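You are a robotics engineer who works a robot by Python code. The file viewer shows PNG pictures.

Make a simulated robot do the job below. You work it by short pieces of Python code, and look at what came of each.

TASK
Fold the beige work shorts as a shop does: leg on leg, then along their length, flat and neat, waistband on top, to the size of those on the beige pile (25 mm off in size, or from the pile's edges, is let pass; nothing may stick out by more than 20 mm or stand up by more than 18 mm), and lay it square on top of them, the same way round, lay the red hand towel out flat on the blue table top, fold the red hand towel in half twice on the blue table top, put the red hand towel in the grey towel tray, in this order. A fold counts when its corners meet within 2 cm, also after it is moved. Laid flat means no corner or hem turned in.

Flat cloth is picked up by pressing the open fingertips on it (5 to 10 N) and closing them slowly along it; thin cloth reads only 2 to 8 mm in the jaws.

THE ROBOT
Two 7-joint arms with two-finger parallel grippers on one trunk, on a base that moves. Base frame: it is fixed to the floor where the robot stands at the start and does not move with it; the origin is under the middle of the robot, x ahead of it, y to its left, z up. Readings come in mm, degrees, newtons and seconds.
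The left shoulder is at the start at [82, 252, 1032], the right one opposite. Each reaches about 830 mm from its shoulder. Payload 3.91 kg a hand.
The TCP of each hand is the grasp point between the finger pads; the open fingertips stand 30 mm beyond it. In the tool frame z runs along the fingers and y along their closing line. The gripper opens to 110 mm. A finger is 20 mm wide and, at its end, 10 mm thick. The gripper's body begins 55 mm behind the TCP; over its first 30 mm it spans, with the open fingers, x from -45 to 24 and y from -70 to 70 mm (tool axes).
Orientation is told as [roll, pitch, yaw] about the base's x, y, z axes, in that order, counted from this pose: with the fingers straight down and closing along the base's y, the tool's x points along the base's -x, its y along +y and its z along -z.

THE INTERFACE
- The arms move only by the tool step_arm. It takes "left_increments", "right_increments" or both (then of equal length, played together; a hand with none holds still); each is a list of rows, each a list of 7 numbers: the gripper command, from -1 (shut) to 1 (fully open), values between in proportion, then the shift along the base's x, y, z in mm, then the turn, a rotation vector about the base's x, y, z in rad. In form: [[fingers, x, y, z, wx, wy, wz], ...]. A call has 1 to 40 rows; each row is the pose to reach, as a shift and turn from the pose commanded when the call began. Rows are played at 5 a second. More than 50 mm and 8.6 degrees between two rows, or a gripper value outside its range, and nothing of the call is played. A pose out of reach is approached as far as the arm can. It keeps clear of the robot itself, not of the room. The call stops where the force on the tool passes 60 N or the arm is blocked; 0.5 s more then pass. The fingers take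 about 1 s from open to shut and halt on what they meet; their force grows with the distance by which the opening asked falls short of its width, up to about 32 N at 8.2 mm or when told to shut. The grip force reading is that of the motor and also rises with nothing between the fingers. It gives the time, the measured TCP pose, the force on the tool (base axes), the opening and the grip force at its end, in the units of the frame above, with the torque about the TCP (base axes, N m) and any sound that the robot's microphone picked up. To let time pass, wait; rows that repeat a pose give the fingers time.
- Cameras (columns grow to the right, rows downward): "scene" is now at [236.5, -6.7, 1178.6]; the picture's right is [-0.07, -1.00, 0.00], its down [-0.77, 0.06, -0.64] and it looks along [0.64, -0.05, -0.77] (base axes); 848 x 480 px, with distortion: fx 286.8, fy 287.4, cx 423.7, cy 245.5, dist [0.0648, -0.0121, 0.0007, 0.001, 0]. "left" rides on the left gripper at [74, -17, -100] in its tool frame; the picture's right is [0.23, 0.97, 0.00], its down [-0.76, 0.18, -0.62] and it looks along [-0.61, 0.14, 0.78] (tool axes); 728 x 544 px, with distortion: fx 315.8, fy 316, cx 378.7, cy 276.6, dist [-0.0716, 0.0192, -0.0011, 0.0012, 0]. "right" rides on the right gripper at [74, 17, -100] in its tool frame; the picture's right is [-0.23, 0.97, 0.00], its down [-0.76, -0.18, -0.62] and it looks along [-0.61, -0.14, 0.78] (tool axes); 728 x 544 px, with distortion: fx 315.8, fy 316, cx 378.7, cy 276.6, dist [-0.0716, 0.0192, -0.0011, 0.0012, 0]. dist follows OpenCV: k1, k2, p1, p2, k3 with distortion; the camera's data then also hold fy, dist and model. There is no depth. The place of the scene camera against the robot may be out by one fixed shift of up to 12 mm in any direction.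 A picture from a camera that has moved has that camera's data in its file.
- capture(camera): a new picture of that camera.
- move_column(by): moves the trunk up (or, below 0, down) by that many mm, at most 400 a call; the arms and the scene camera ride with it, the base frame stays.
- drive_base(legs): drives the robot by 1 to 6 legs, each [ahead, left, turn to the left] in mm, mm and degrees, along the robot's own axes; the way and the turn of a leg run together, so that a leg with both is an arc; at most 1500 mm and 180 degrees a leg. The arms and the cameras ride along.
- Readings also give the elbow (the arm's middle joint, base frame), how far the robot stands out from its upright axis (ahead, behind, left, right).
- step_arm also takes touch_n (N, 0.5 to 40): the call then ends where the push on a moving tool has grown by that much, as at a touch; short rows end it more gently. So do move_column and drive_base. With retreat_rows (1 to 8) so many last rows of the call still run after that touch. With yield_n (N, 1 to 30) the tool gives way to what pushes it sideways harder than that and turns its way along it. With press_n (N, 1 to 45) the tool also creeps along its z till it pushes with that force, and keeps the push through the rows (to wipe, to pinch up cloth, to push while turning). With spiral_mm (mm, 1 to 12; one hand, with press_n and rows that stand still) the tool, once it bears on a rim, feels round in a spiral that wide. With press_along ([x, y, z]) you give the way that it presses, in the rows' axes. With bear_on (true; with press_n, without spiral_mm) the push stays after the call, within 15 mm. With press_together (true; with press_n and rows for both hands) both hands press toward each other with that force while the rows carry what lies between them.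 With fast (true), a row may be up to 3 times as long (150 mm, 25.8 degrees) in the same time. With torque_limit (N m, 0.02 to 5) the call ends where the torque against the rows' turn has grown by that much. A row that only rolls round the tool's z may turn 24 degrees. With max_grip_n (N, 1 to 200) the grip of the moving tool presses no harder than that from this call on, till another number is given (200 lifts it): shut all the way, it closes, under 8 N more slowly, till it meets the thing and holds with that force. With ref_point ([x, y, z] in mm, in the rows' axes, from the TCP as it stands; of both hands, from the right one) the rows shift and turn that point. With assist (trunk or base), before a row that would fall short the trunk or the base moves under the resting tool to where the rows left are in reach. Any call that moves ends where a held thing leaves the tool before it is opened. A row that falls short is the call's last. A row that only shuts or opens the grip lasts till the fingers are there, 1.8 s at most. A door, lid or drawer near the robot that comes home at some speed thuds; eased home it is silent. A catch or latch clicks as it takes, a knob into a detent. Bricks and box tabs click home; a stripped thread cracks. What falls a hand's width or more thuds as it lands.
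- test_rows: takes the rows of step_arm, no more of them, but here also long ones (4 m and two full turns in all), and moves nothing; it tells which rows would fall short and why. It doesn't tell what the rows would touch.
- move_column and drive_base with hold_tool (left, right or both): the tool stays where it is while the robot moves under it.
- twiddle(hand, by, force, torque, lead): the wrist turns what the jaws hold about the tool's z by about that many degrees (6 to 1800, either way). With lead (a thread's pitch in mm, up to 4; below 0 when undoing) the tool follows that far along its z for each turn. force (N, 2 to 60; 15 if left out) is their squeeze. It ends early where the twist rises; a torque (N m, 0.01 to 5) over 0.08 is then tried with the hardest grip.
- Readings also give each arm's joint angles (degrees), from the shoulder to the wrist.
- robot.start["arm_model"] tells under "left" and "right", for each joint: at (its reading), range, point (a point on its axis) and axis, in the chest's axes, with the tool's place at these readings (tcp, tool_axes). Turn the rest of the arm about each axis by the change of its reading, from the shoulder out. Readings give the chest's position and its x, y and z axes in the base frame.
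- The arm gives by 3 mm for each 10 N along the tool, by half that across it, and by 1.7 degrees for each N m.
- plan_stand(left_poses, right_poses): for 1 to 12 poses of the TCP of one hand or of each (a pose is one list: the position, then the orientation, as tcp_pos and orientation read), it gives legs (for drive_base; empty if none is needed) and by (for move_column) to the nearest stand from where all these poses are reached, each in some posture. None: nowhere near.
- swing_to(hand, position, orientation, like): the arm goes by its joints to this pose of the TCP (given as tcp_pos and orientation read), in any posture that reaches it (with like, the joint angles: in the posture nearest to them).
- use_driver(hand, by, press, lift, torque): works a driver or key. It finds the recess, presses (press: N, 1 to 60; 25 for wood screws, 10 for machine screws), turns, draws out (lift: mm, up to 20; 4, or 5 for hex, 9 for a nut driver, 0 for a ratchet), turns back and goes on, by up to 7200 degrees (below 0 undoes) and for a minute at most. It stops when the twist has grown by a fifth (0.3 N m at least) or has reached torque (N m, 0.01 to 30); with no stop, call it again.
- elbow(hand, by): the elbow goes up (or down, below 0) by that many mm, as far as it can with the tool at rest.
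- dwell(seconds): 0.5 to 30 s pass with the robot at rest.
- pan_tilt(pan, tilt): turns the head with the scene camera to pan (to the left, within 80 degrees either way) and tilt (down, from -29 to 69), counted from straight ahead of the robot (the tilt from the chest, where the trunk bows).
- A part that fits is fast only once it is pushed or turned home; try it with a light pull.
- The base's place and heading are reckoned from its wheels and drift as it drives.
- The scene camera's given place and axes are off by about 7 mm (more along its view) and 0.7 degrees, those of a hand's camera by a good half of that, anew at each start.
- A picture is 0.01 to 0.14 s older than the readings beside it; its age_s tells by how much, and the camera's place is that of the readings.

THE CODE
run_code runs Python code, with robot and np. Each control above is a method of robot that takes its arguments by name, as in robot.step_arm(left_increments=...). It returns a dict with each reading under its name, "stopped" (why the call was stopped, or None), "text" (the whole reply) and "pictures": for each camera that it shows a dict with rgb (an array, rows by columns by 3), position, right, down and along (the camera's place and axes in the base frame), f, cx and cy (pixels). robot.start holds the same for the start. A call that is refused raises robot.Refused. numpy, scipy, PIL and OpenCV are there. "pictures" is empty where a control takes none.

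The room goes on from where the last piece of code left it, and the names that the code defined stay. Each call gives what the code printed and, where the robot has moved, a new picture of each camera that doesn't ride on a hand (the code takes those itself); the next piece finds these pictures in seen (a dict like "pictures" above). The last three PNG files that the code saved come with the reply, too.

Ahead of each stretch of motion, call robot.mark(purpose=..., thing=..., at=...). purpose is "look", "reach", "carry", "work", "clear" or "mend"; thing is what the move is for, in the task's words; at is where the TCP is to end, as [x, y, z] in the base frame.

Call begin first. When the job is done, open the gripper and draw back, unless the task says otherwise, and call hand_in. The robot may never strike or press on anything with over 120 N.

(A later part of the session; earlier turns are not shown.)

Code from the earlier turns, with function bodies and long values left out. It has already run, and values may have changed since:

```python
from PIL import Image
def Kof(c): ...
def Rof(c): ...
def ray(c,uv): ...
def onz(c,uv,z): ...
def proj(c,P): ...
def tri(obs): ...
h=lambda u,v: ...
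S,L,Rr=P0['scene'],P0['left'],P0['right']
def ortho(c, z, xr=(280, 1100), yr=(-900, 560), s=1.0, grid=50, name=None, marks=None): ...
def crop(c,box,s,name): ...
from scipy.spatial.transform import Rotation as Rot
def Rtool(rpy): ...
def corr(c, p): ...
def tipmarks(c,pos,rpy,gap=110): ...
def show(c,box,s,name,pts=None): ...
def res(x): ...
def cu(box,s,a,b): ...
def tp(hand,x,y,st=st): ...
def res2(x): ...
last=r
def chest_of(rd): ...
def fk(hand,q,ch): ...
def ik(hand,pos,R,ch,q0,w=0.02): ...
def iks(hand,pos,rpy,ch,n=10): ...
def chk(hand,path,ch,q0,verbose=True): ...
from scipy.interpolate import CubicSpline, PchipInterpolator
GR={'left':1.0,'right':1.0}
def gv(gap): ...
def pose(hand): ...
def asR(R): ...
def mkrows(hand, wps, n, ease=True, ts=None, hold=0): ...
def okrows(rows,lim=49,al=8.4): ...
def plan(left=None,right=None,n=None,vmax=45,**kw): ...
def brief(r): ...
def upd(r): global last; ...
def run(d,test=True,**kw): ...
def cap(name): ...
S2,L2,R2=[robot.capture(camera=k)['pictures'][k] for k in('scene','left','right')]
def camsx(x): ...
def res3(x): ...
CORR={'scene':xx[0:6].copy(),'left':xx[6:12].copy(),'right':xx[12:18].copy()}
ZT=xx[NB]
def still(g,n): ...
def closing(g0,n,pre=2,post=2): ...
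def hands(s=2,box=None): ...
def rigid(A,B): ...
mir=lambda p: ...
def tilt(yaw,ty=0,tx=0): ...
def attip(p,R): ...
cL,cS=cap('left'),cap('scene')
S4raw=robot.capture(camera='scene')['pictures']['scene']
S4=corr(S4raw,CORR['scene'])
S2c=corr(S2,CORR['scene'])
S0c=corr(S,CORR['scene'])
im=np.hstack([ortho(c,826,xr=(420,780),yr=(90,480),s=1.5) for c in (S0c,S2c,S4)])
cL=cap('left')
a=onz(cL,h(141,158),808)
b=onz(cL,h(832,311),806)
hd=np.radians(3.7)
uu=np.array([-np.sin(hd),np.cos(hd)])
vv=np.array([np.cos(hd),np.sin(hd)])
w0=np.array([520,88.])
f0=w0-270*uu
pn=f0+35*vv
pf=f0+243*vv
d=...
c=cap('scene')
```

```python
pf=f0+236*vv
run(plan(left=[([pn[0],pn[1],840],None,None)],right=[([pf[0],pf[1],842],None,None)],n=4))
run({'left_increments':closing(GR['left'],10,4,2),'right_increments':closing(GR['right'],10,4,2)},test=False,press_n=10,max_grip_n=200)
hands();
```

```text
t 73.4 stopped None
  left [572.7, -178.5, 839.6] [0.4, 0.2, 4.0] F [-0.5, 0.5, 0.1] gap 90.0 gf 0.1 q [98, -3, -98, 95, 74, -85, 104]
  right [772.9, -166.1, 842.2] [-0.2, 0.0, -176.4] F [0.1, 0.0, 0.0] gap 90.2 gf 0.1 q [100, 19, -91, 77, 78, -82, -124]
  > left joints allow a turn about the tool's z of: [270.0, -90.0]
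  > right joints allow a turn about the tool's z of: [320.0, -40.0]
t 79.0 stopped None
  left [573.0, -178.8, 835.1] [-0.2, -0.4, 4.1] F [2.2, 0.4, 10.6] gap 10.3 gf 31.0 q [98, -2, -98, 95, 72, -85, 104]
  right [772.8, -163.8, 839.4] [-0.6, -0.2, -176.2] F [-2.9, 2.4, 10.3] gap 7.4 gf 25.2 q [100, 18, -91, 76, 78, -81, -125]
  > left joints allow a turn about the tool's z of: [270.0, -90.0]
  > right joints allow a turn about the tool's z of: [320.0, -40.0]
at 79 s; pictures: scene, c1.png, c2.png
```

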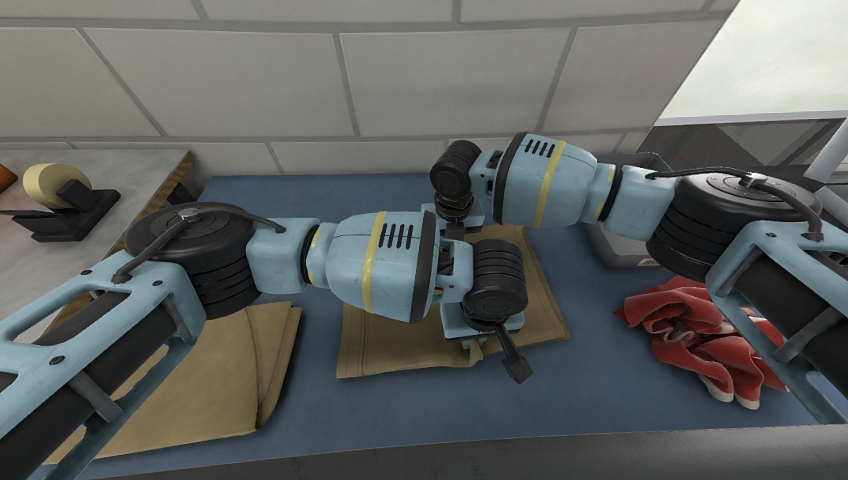

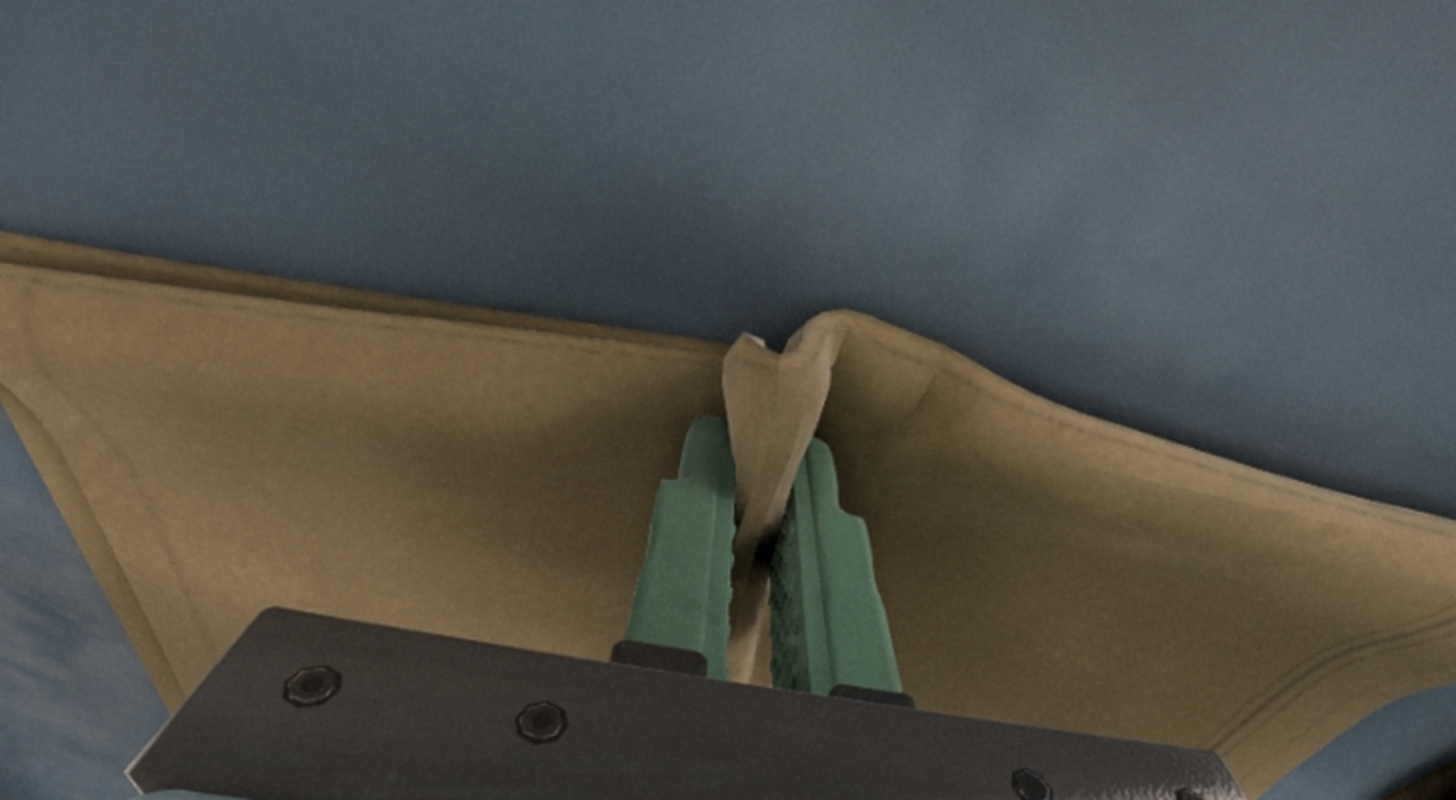

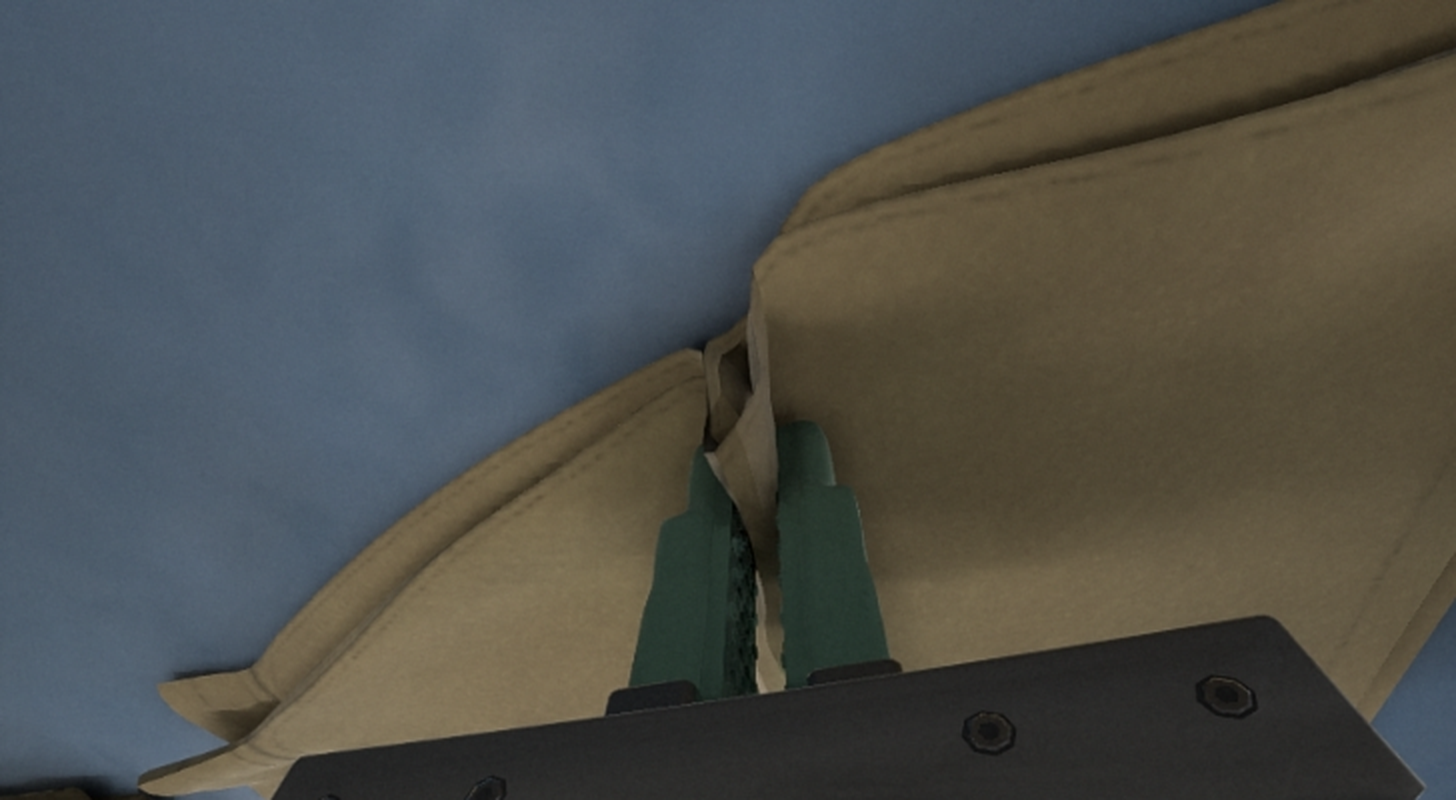

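```python
robot.mark(purpose='work',thing='beige work shorts',at=[573,-179,910])
run(plan(left=[([573,-178.8,912],None,None)],right=[([772.8,-164.5,916],None,None)],n=7))
hands();
```

```text
t 80.9 stopped None
  left [572.6, -178.9, 906.7] [0.0, -0.1, 4.1] F [0.5, 1.0, -0.9] gap 9.2 gf 27.0 q [104, -2, -92, 99, 79, -91, 106]
  right [773.1, -167.0, 911.0] [-0.2, -0.2, -176.2] F [-1.3, -0.1, -1.1] gap 7.0 gf 24.5 q [105, 20, -87, 81, 82, -89, -123]
  > left joints allow a turn about the tool's z of: [270.0, -70.0]
  > right joints allow a turn about the tool's z of: [300.0, -50.0]
at 81 s; pictures: scene, c1.png, c2.png
```

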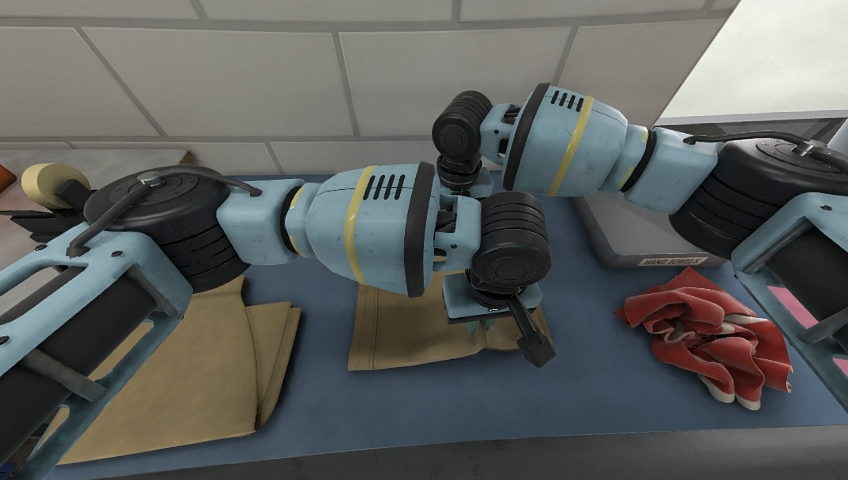

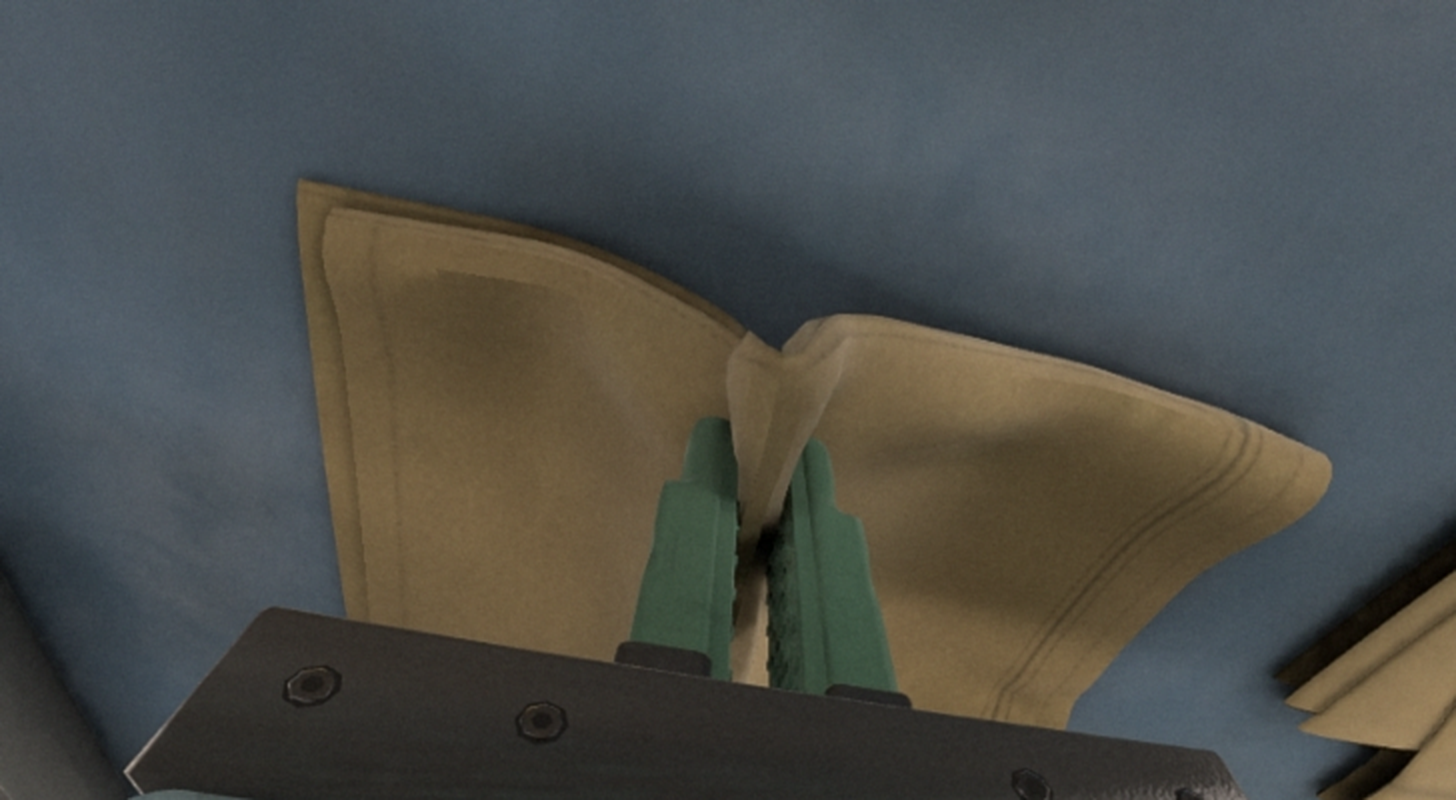

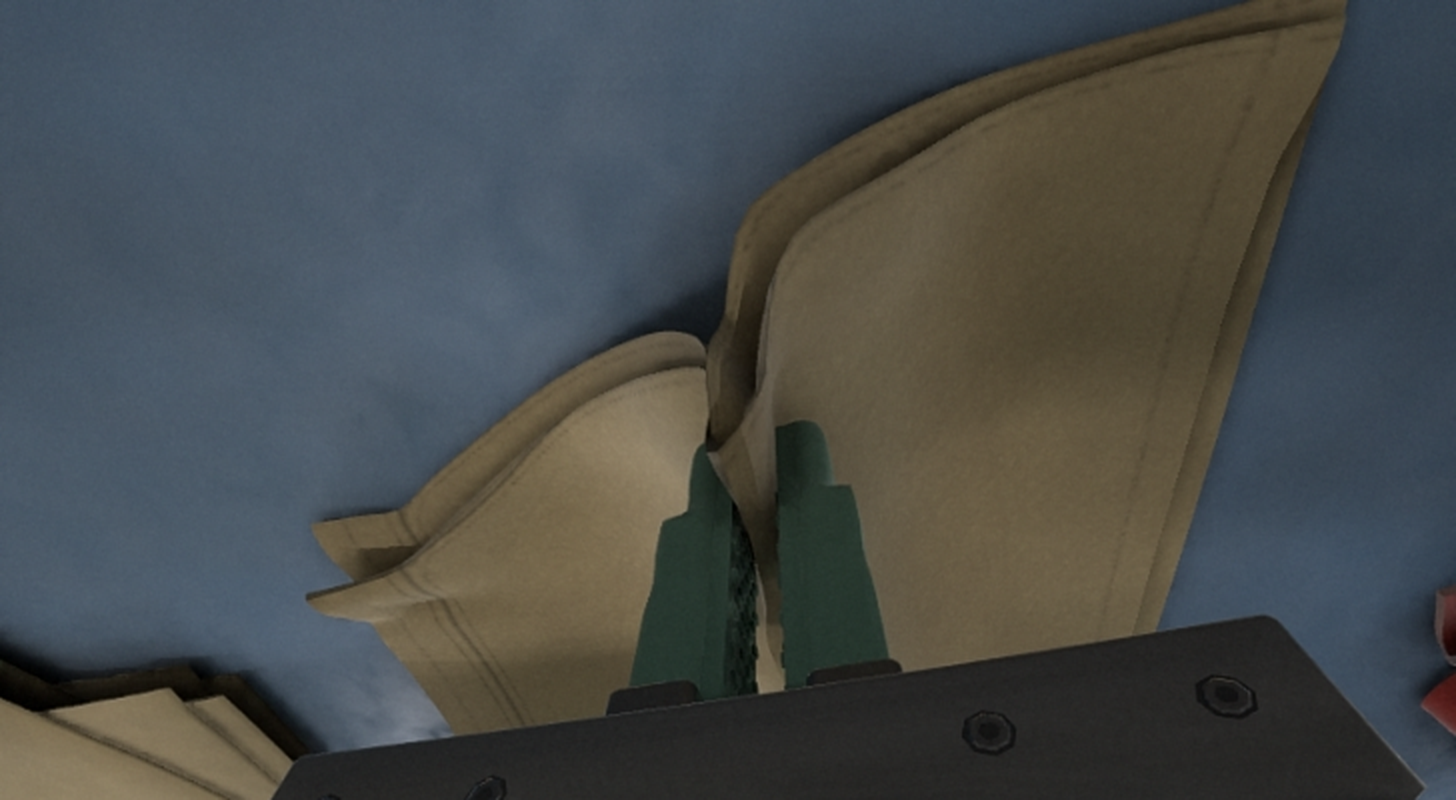

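```python
SEP=200.0
def pair(mid,turn,th,sep=SEP):
    # mid: tips' midpoint; turn: yaw change from the pinch; th: forward lean of the fingers
    ps=np.radians(3.6+turn); v=np.array([np.cos(ps),np.sin(ps),0]); Tl=Rot.from_rotvec(v*np.radians(th)).as_matrix()
    Rl=Tl@Rtool([0,0,3.6+turn]); Rr_=Tl@Rtool([0,0,183.6+turn])
    return (attip(np.array(mid)-v*sep/2,Rl),Rl,None),(attip(np.array(mid)+v*sep/2+[0,0,3],Rr_),Rr_,None)
TURN=-91.1
print(pair([500,296,840],TURN,60)[0][1][:,2])
chn=chest_of(last); print(chn[0])
lay=[([790,308,1085],25),([738,306,1042],30),([620,301,925],45),([535,297,852],58),([504,296,840],60)]
for bx,by in [(90,270),(40,270)]:
    ch=(chn[0]+[bx-218,by+81,0],chn[1]); print(bx,by)
    chk('left',[pair(m,TURN,t)[0][:2] for m,t in lay],ch,[112,20,-91,88,88,-88,-21])
    chk('right',[pair(m,TURN,t)[1][:2] for m,t in lay],ch,[112,20,-91,88,88,-88,-21])
way=[([673,-173,960],0,0),([690,-150,1030],-15,0),([760,-95,1080],-55,8),([860,-45,1092],TURN,20)]
d=plan(left=[pair(*w)[0] for w in way],right=[pair(*w)[1] for w in way],n=28,ts=[1,2,3.5,5]); print(robot.test_rows(**d)['text'])
a=np.array(d['left_increments'])[:,1:4]+pose('left')[0]; b=np.array(d['right_increments'])[:,1:4]+pose('right')[0]; print(np.linalg.norm(a-b,axis=1))
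```

```text
[ 0.9  0.  -0.5]
[ 260.3  -81.3 1169.8]
90 270
   [ 773.   407.4 1112.2] [125.2  19.9 -86.4  66.6  77.5 -84.4 -40.7] err 0 0.0 marg 31 j6 elb [ 467.8  606.6 1224.2]
   [ 718.7  405.3 1068. ] [121.6  29.  -88.3  90.6  69.4 -82.2 -24.9] err 0 0.0 marg 33 j6 elb [ 453.6  656.9 1201.4]
   [594.4 400.  946.2] [105.4  37.3 -96.2 126.1  32.4 -88.    5.2] err 0 0.0 marg 18 j4 elb [ 429.7  699.5 1114.5]
   [505.2 395.8 867.9] [ 20.4  14.9 -40.2 134.4 -30.9 -78.7 -48.5] err 0 0.0 marg 10 j4 elb [151.  588.6 834.2]
   [473.7 394.8 855. ] [ 11.4  14.1 -40.3 136.  -38.5 -71.9 -47.7] err 0 0.0 marg 8 j4 elb [ 99.5 584.2 837.3]
   [ 781.7  207.5 1115.2] [124.8   8.  -85.   55.1  77.2 -83.5 -45.2] err 0 0.0 marg 31 j2 elb [ 477.9    0.5 1225. ]
   [ 727.4  205.4 1071. ] [121.6  18.7 -87.9  82.4  69.8 -81.  -27.5] err 0 0.0 marg 34 j6 elb [ 472.4  -60.7 1203.8]
   [603.2 200.2 949.2] [107.3  27.9 -97.1 120.   34.2 -86.3   4.5] err 0 0.0 marg 24 j4 elb [ 455.6 -111.8 1120.1]
   [513.9 196.  870.9] [ 27.   12.  -47.2 129.9 -30.3 -80.5 -47.8] err 0 0.0 marg 14 j4 elb [185.8 -30.3 832.8]
   [482.4 195.  858. ] [ 17.7  11.4 -46.9 131.8 -38.  -73.9 -48.3] err 0 0.0 marg 12 j4 elb [132.3 -26.4 830.8]
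40 270
   [ 773.   407.4 1112.2] [123.    9.9 -81.8  44.   74.1 -82.8 -53.6] err 0 0.0 marg 32 j6 elb [ 429.1  549.5 1216.3]
   [ 718.7  405.3 1068. ] [119.3  23.4 -85.4  76.   68.1 -80.3 -34. ] err 0 0.0 marg 35 j6 elb [ 416.6  626.4 1191.3]
   [594.4 400.  946.2] [102.2  35.8 -90.7 116.1  32.8 -83.3  -3. ] err 0 0.0 marg 28 j4 elb [ 381.7  692.  1101. ]
   [505.2 395.8 867.9] [ 30.3  16.7 -40.4 127.4 -24.3 -79.4 -45.2] err 0 0.0 marg 17 j4 elb [157.1 598.8 841.4]
   [473.7 394.8 855. ] [ 20.9  14.6 -39.1 129.9 -31.8 -73.5 -46.8] err 0 0.0 marg 14 j4 elb [104.4 587.2 833.9]
   [ 781.7  207.5 1115.2] [124.   -8.8 -75.5  17.5  70.4 -80.  -66.4] err 0 0.0 marg 14 j2 elb [ 419.    97.1 1223.3]
   [ 727.4  205.4 1071. ] [119.1  12.9 -84.3  66.7  68.1 -79.2 -37.8] err 0 0.0 marg 36 j6 elb [ 430.   -27.5 1191.9]
   [603.2 200.2 949.2] [103.4  27.  -91.1 110.1  33.9 -81.9  -4.8] err 0 0.0 marg 33 j6 elb [ 404.6 -106.9 1102.1]
   [513.9 196.  870.9] [ 37.4  14.6 -48.2 122.9 -22.8 -80.6 -43. ] err 0 0.0 marg 21 j4 elb [194.1 -44.4 846.9]
   [482.4 195.  858. ] [ 27.4  12.5 -46.  125.7 -30.8 -75.1 -45.9] err 0 0.0 marg 18 j4 elb [138.7 -33.2 833.6]
every row is in reach
[200.8 200.7 200.6 200.5 200.4 200.2 200.  199.7 199.3 199.2 199.6 200.  199.1 197.4 196.1 195.9 197.1 199.  200.9 201.9 202.2 202.1 201.6 201.  200.6 200.2
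 200.  200. ]
at 81 s; pictures: scene
```

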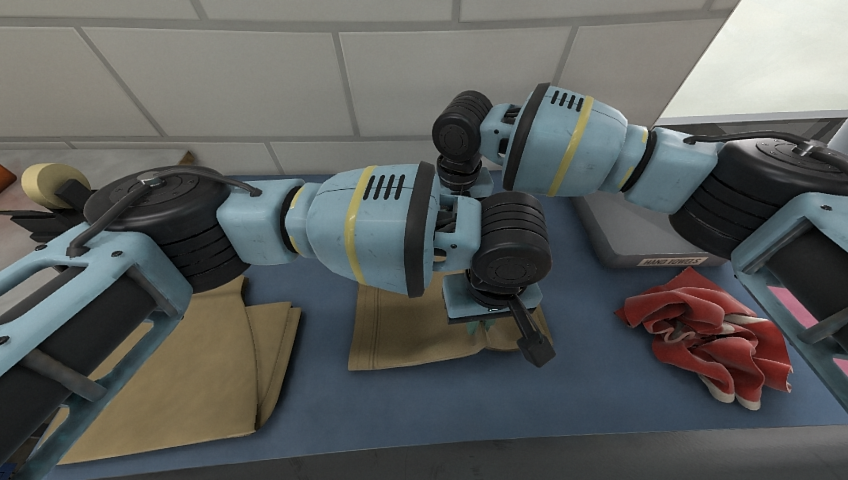

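```python
def pairrows(way,n,ts=None,g=None,fn=None):
    fn=fn or pair
    W=np.array([list(w[0])+list(w[1:]) for w in way],float)
    t=np.concatenate([[0],ts]) if ts is not None else np.arange(len(W)); t=t/t[-1]
    u=np.arange(1,n+1)/n; u=np.clip(0.45*u+0.55*(3*u**2-2*u**3),0,1); V=PchipInterpolator(t,W)(u); d={}
    for i,hd in enumerate(('left','right')):
        p0,Rs=pose(hd); rows=[]
        for w in V:
            p,R,_=fn(w[:3],*w[3:])[i]; rows.append([GR[hd]]+list(map(float,p-p0))+list(map(float,Rot.from_matrix(R@Rs.T).as_rotvec())))
        assert okrows(rows),'rows too long'
        d[hd+'_increments']=rows
    return d
way=[([672.8,-173,877],0,0),([673,-173,960],0,0),([695,-150,1035],-14,0),([790,-95,1082],-55,10),([925,-43,1090],TURN,25)]
d=pairrows(way,28,ts=[1,2,3.5,5.2])
robot.mark(purpose='carry',thing='beige work shorts',at=[777,308,1117])
run(d)
hands()
```

```text
t 87.0 stopped None
  left [908.3, 57.3, 1117.3] [25.2, 0.3, -87.6] F [-0.1, 0.8, -1.6] gap 8.8 gf 25.8 q [126, 19, -88, 64, 79, -83, -42]
  right [916.5, -143.1, 1119.7] [-25.3, 0.2, 92.6] F [-0.3, 0.3, -1.0] gap 7.0 gf 24.4 q [124, 6, -82, 52, 75, -84, -47]
  > left joints allow a turn about the tool's z of: [130.0, -220.0]
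  > right joints allow a turn about the tool's z of: [220.0, -120.0]
at 88 s; pictures: scene, c1.png, c2.png
```

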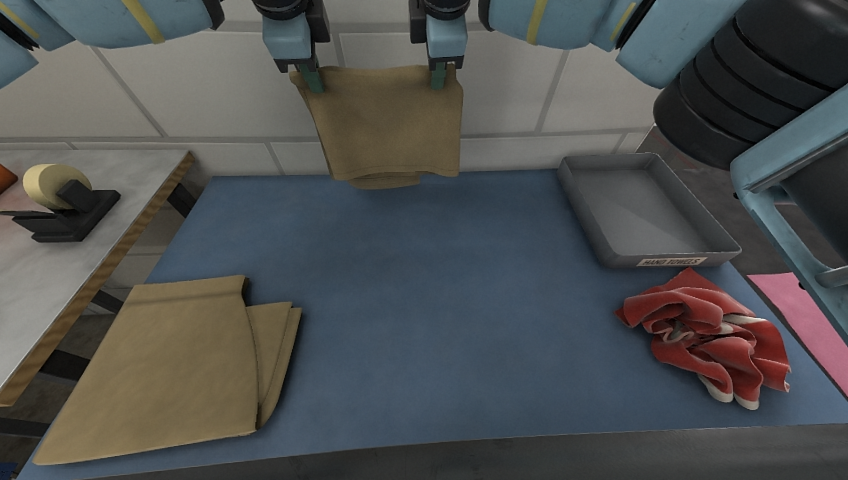

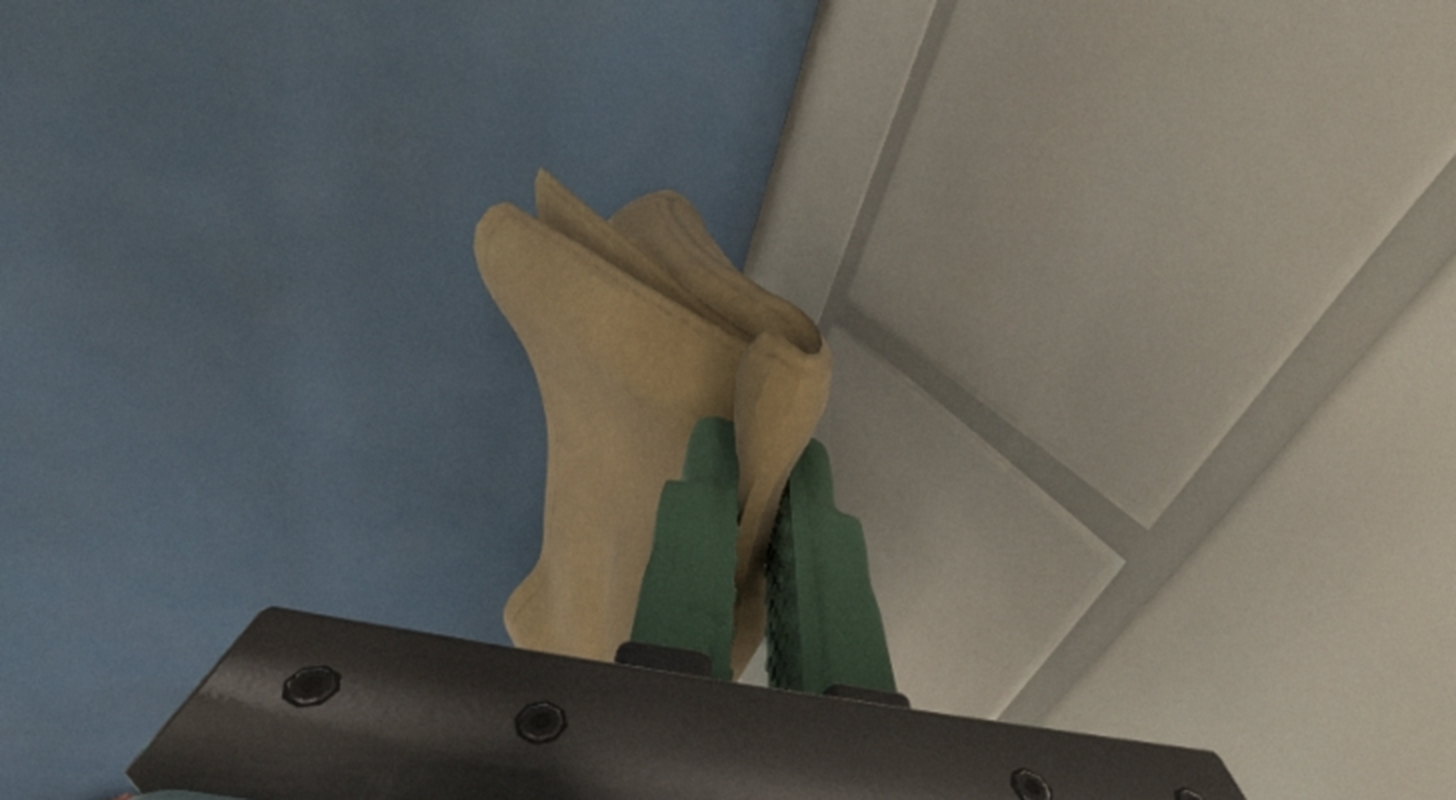

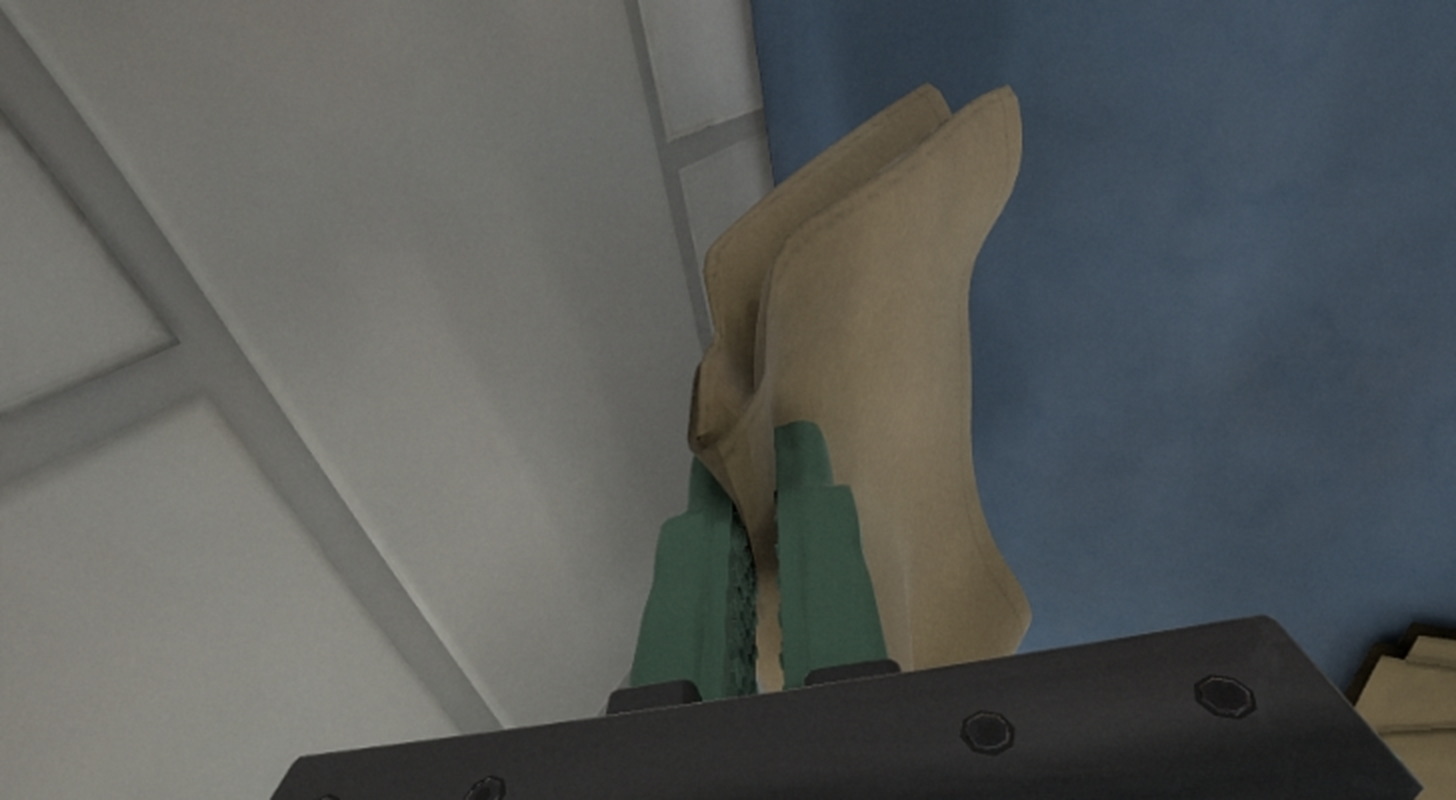

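```python
S5=robot.capture(camera='scene')['pictures']['scene']
robot.mark(purpose='carry',thing='beige work shorts',at=[810,308,1117])
upd(robot.drive_base(legs=[[-103,351,0]]))
for k in ('robot x, y, heading','chest position','stands out'): print(k,last[k])
cL,cR=hands(); cS=cap('scene'); ortho(cS,826,xr=(380,850),yr=(0,560),name='o_s.png',s=2,grid=20);
show(cS,(280,40,540,260),5,'c3.png')
```

```text
t 92.3 stopped None
  left [806.5, 413.9, 1117.0] [25.1, 0.3, -87.8] F [-0.3, 0.0, -1.2] gap 8.8 gf 26.2 q [126, 19, -88, 64, 79, -83, -42]
  right [814.3, 213.3, 1119.5] [-25.3, 0.2, 92.5] F [-0.5, 0.5, -0.9] gap 7.0 gf 24.4 q [124, 7, -82, 52, 75, -84, -48]
robot x, y, heading [119.9, 276.3, -0.3]
chest position [157.8, 276.8, 1171.4]
stands out [720.0, 280.0, 400.0, 330.0]
at 94 s; pictures: scene, c2.png, o_s.png, c3.png
```

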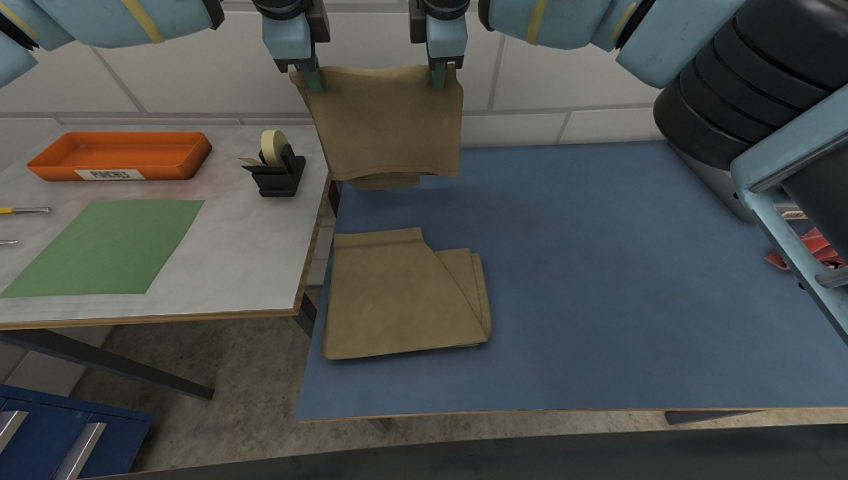

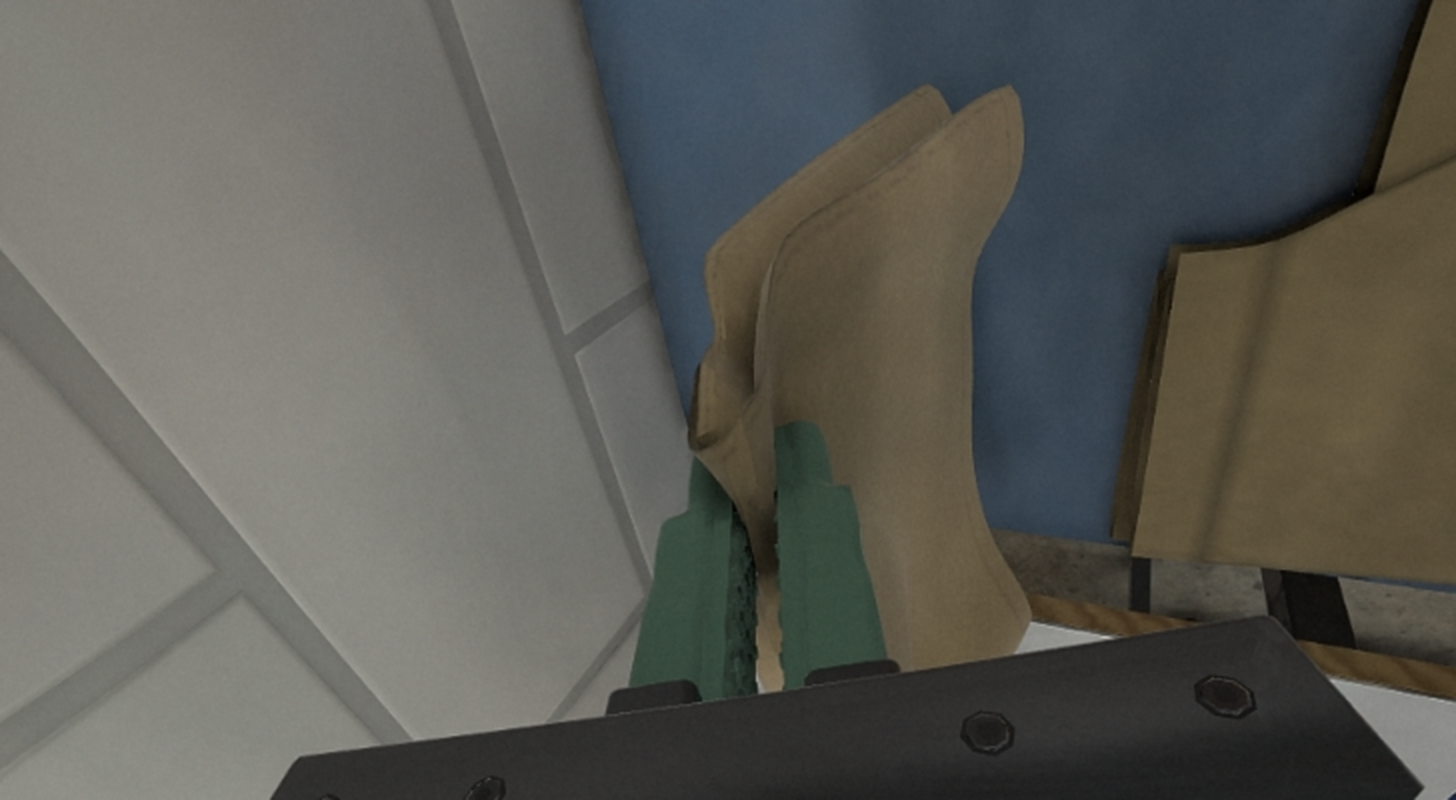

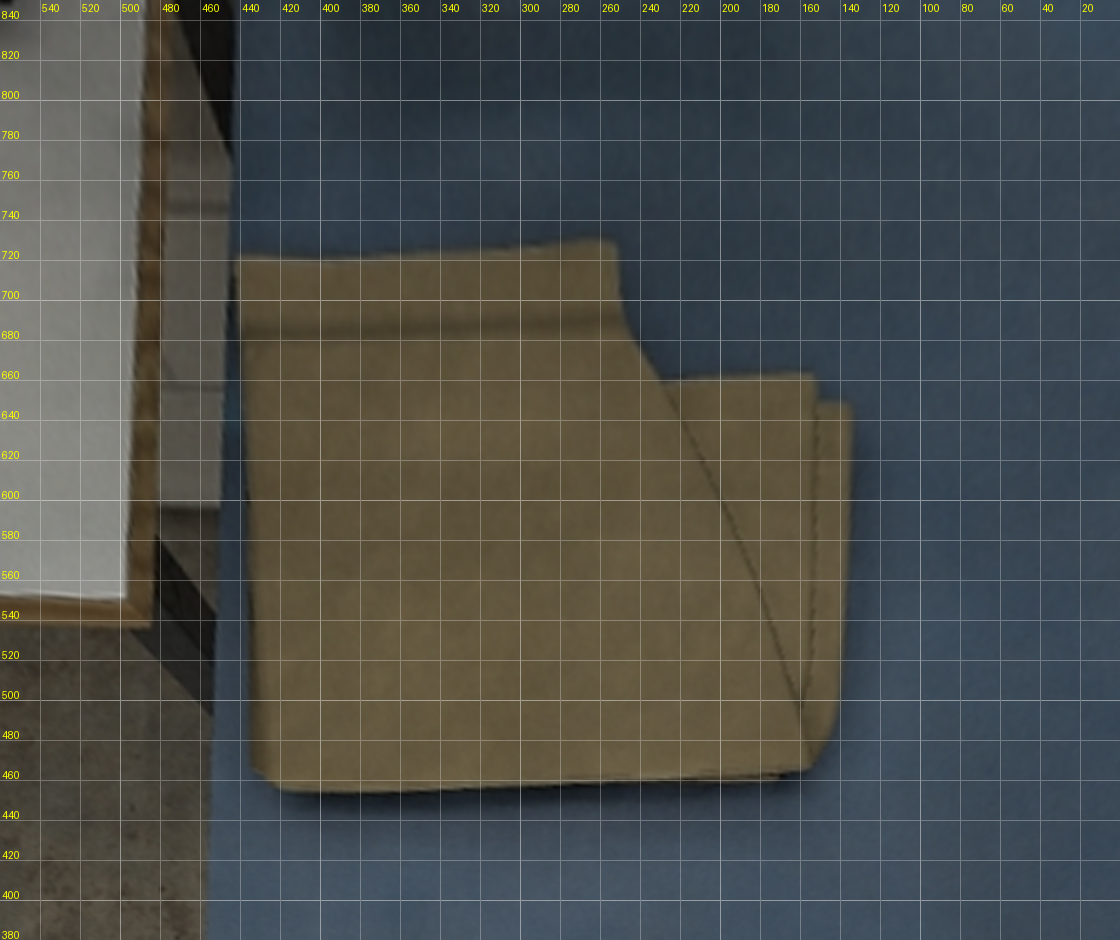

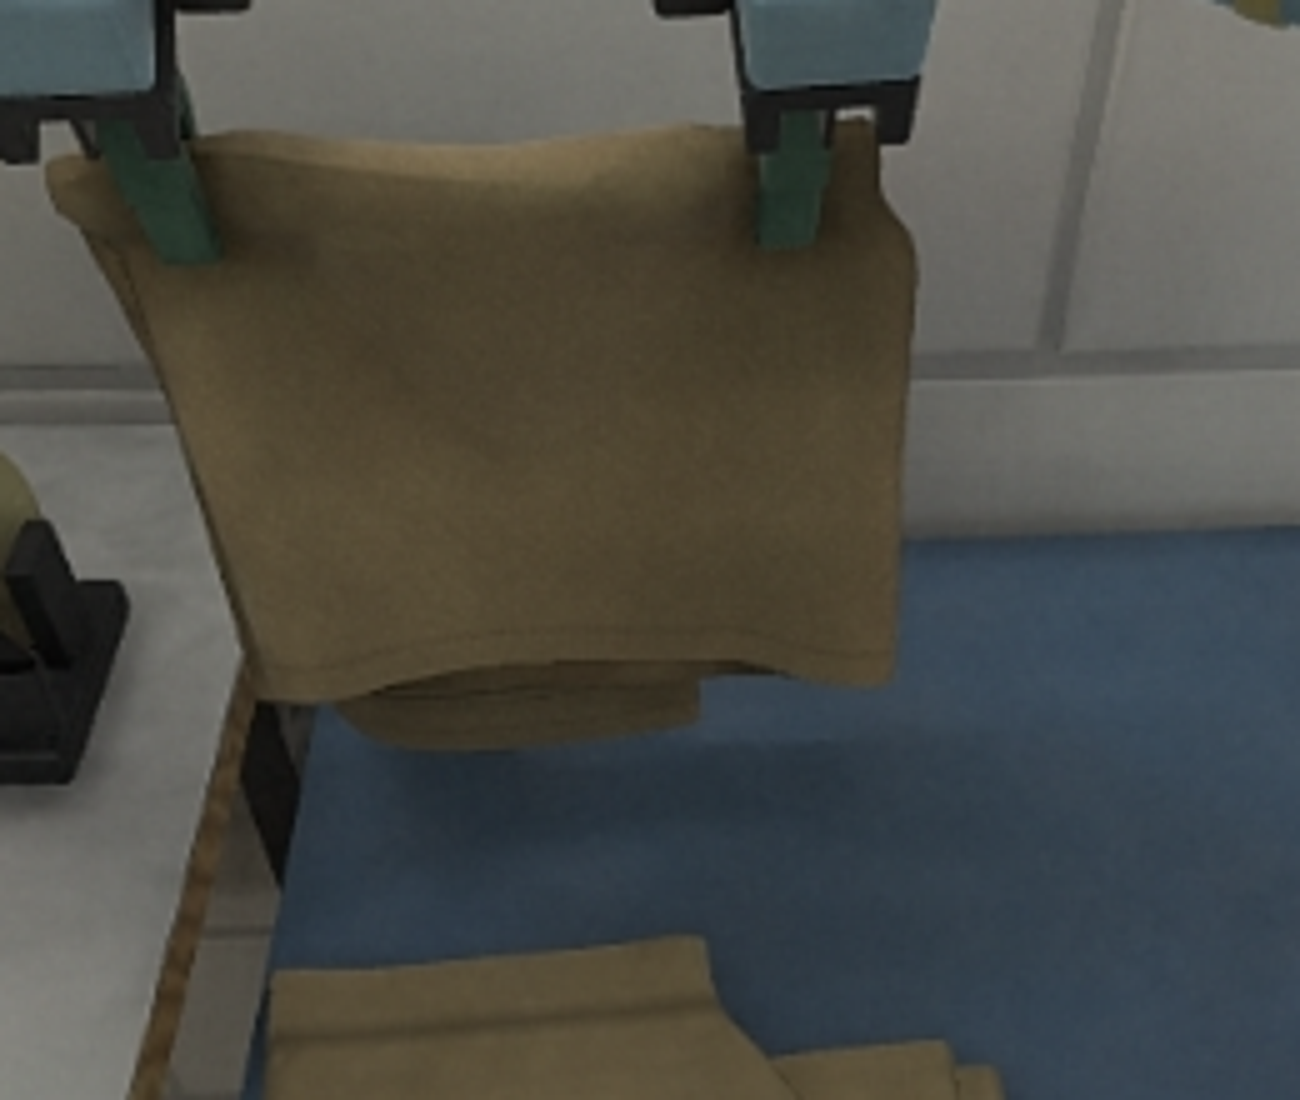

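```python
bb=(280,40)
print('hem outer',tri([(cR,h(1012,86)),(cS,cu(bb,5,893,684))]))
print('hem inner',tri([(cR,h(1031,615)),(cS,cu(bb,5,257,700)),(cL,h(497,204))]))
print('waist centre',tri([(cS,cu(bb,5,345,715)),(cL,h(668,192))]))
pl,Rl=pose('left');pr,Rr_=pose('right'); m0=(pl+30*Rl[:,2]+pr+30*Rr_[:,2])/2-[0,0,1.5]; print(m0)
TURN=-91.3
lay=[(m0,TURN,25),([852,318,1046],TURN,30),([805,316,1016],TURN,32),([755,314,990],TURN,35),([700,312,968],TURN,39),([630,309,922],TURN,46),([550,306,866],TURN,55),([515,305,848],TURN,58)]
d=pairrows(lay,34,ts=[1,2,3,4,5.5,7.3,8.2]); print(robot.test_rows(**d)['text'])
```

```text
hem outer (array([800.7, 163.7, 904.3]), [0.7, 0.7])
hem inner (array([778.7, 426.3, 923.9]), [6.9, 5.4, 2.9])
waist centre (array([882.6, 424.9, 831.5]), [1.8, 1.8])
[ 823.2  314.1 1089.6]
every row is in reach
at 94 s; pictures: scene
```

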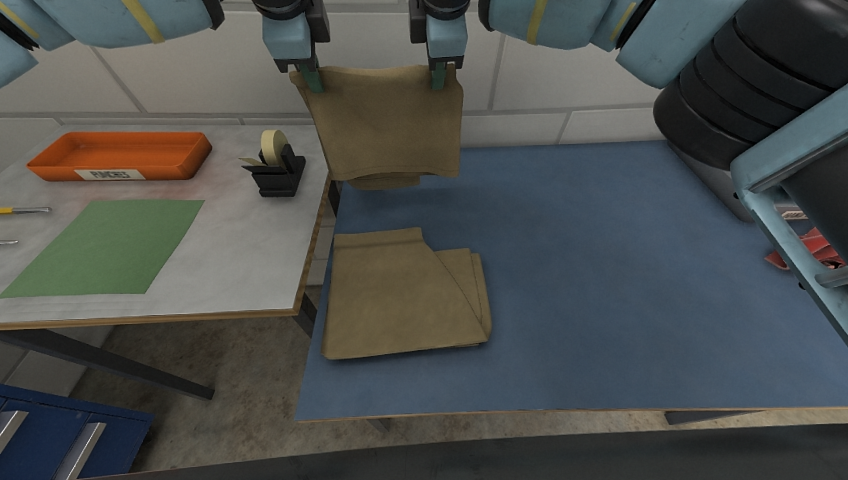

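```python
robot.mark(purpose='carry',thing='beige work shorts',at=[650,310,975])
lay=[(m0,TURN,25),([845,318,1046],TURN,30),([805,316,1014],TURN,32),([755,314,988],TURN,35),([700,312,968],TURN,39),([660,310,943],TURN,43)]
run(pairrows(lay,20,ts=[1,2,3,4,4.9]))
cL,cR=hands(); cS=cap('scene'); show(cS,(260,120,560,380),4.5,'c3.png')
```

```text
t 98.1 stopped None
  left [635.5, 410.1, 964.5] [43.0, -0.2, -87.5] F [-0.1, 0.3, -0.7] gap 8.6 gf 25.7 q [113, 37, -100, 123, 40, -83, 6]
  right [643.4, 209.8, 967.8] [-42.9, 0.2, 92.3] F [-0.2, 0.6, -0.9] gap 6.8 gf 24.3 q [110, 27, -96, 117, 40, -85, 2]
  > left joints allow a turn about the tool's z of: [210.0, -250.0]
  > right joints allow a turn about the tool's z of: [240.0, -210.0]
at 98 s; pictures: scene, c1.png, c2.png, c3.png
```

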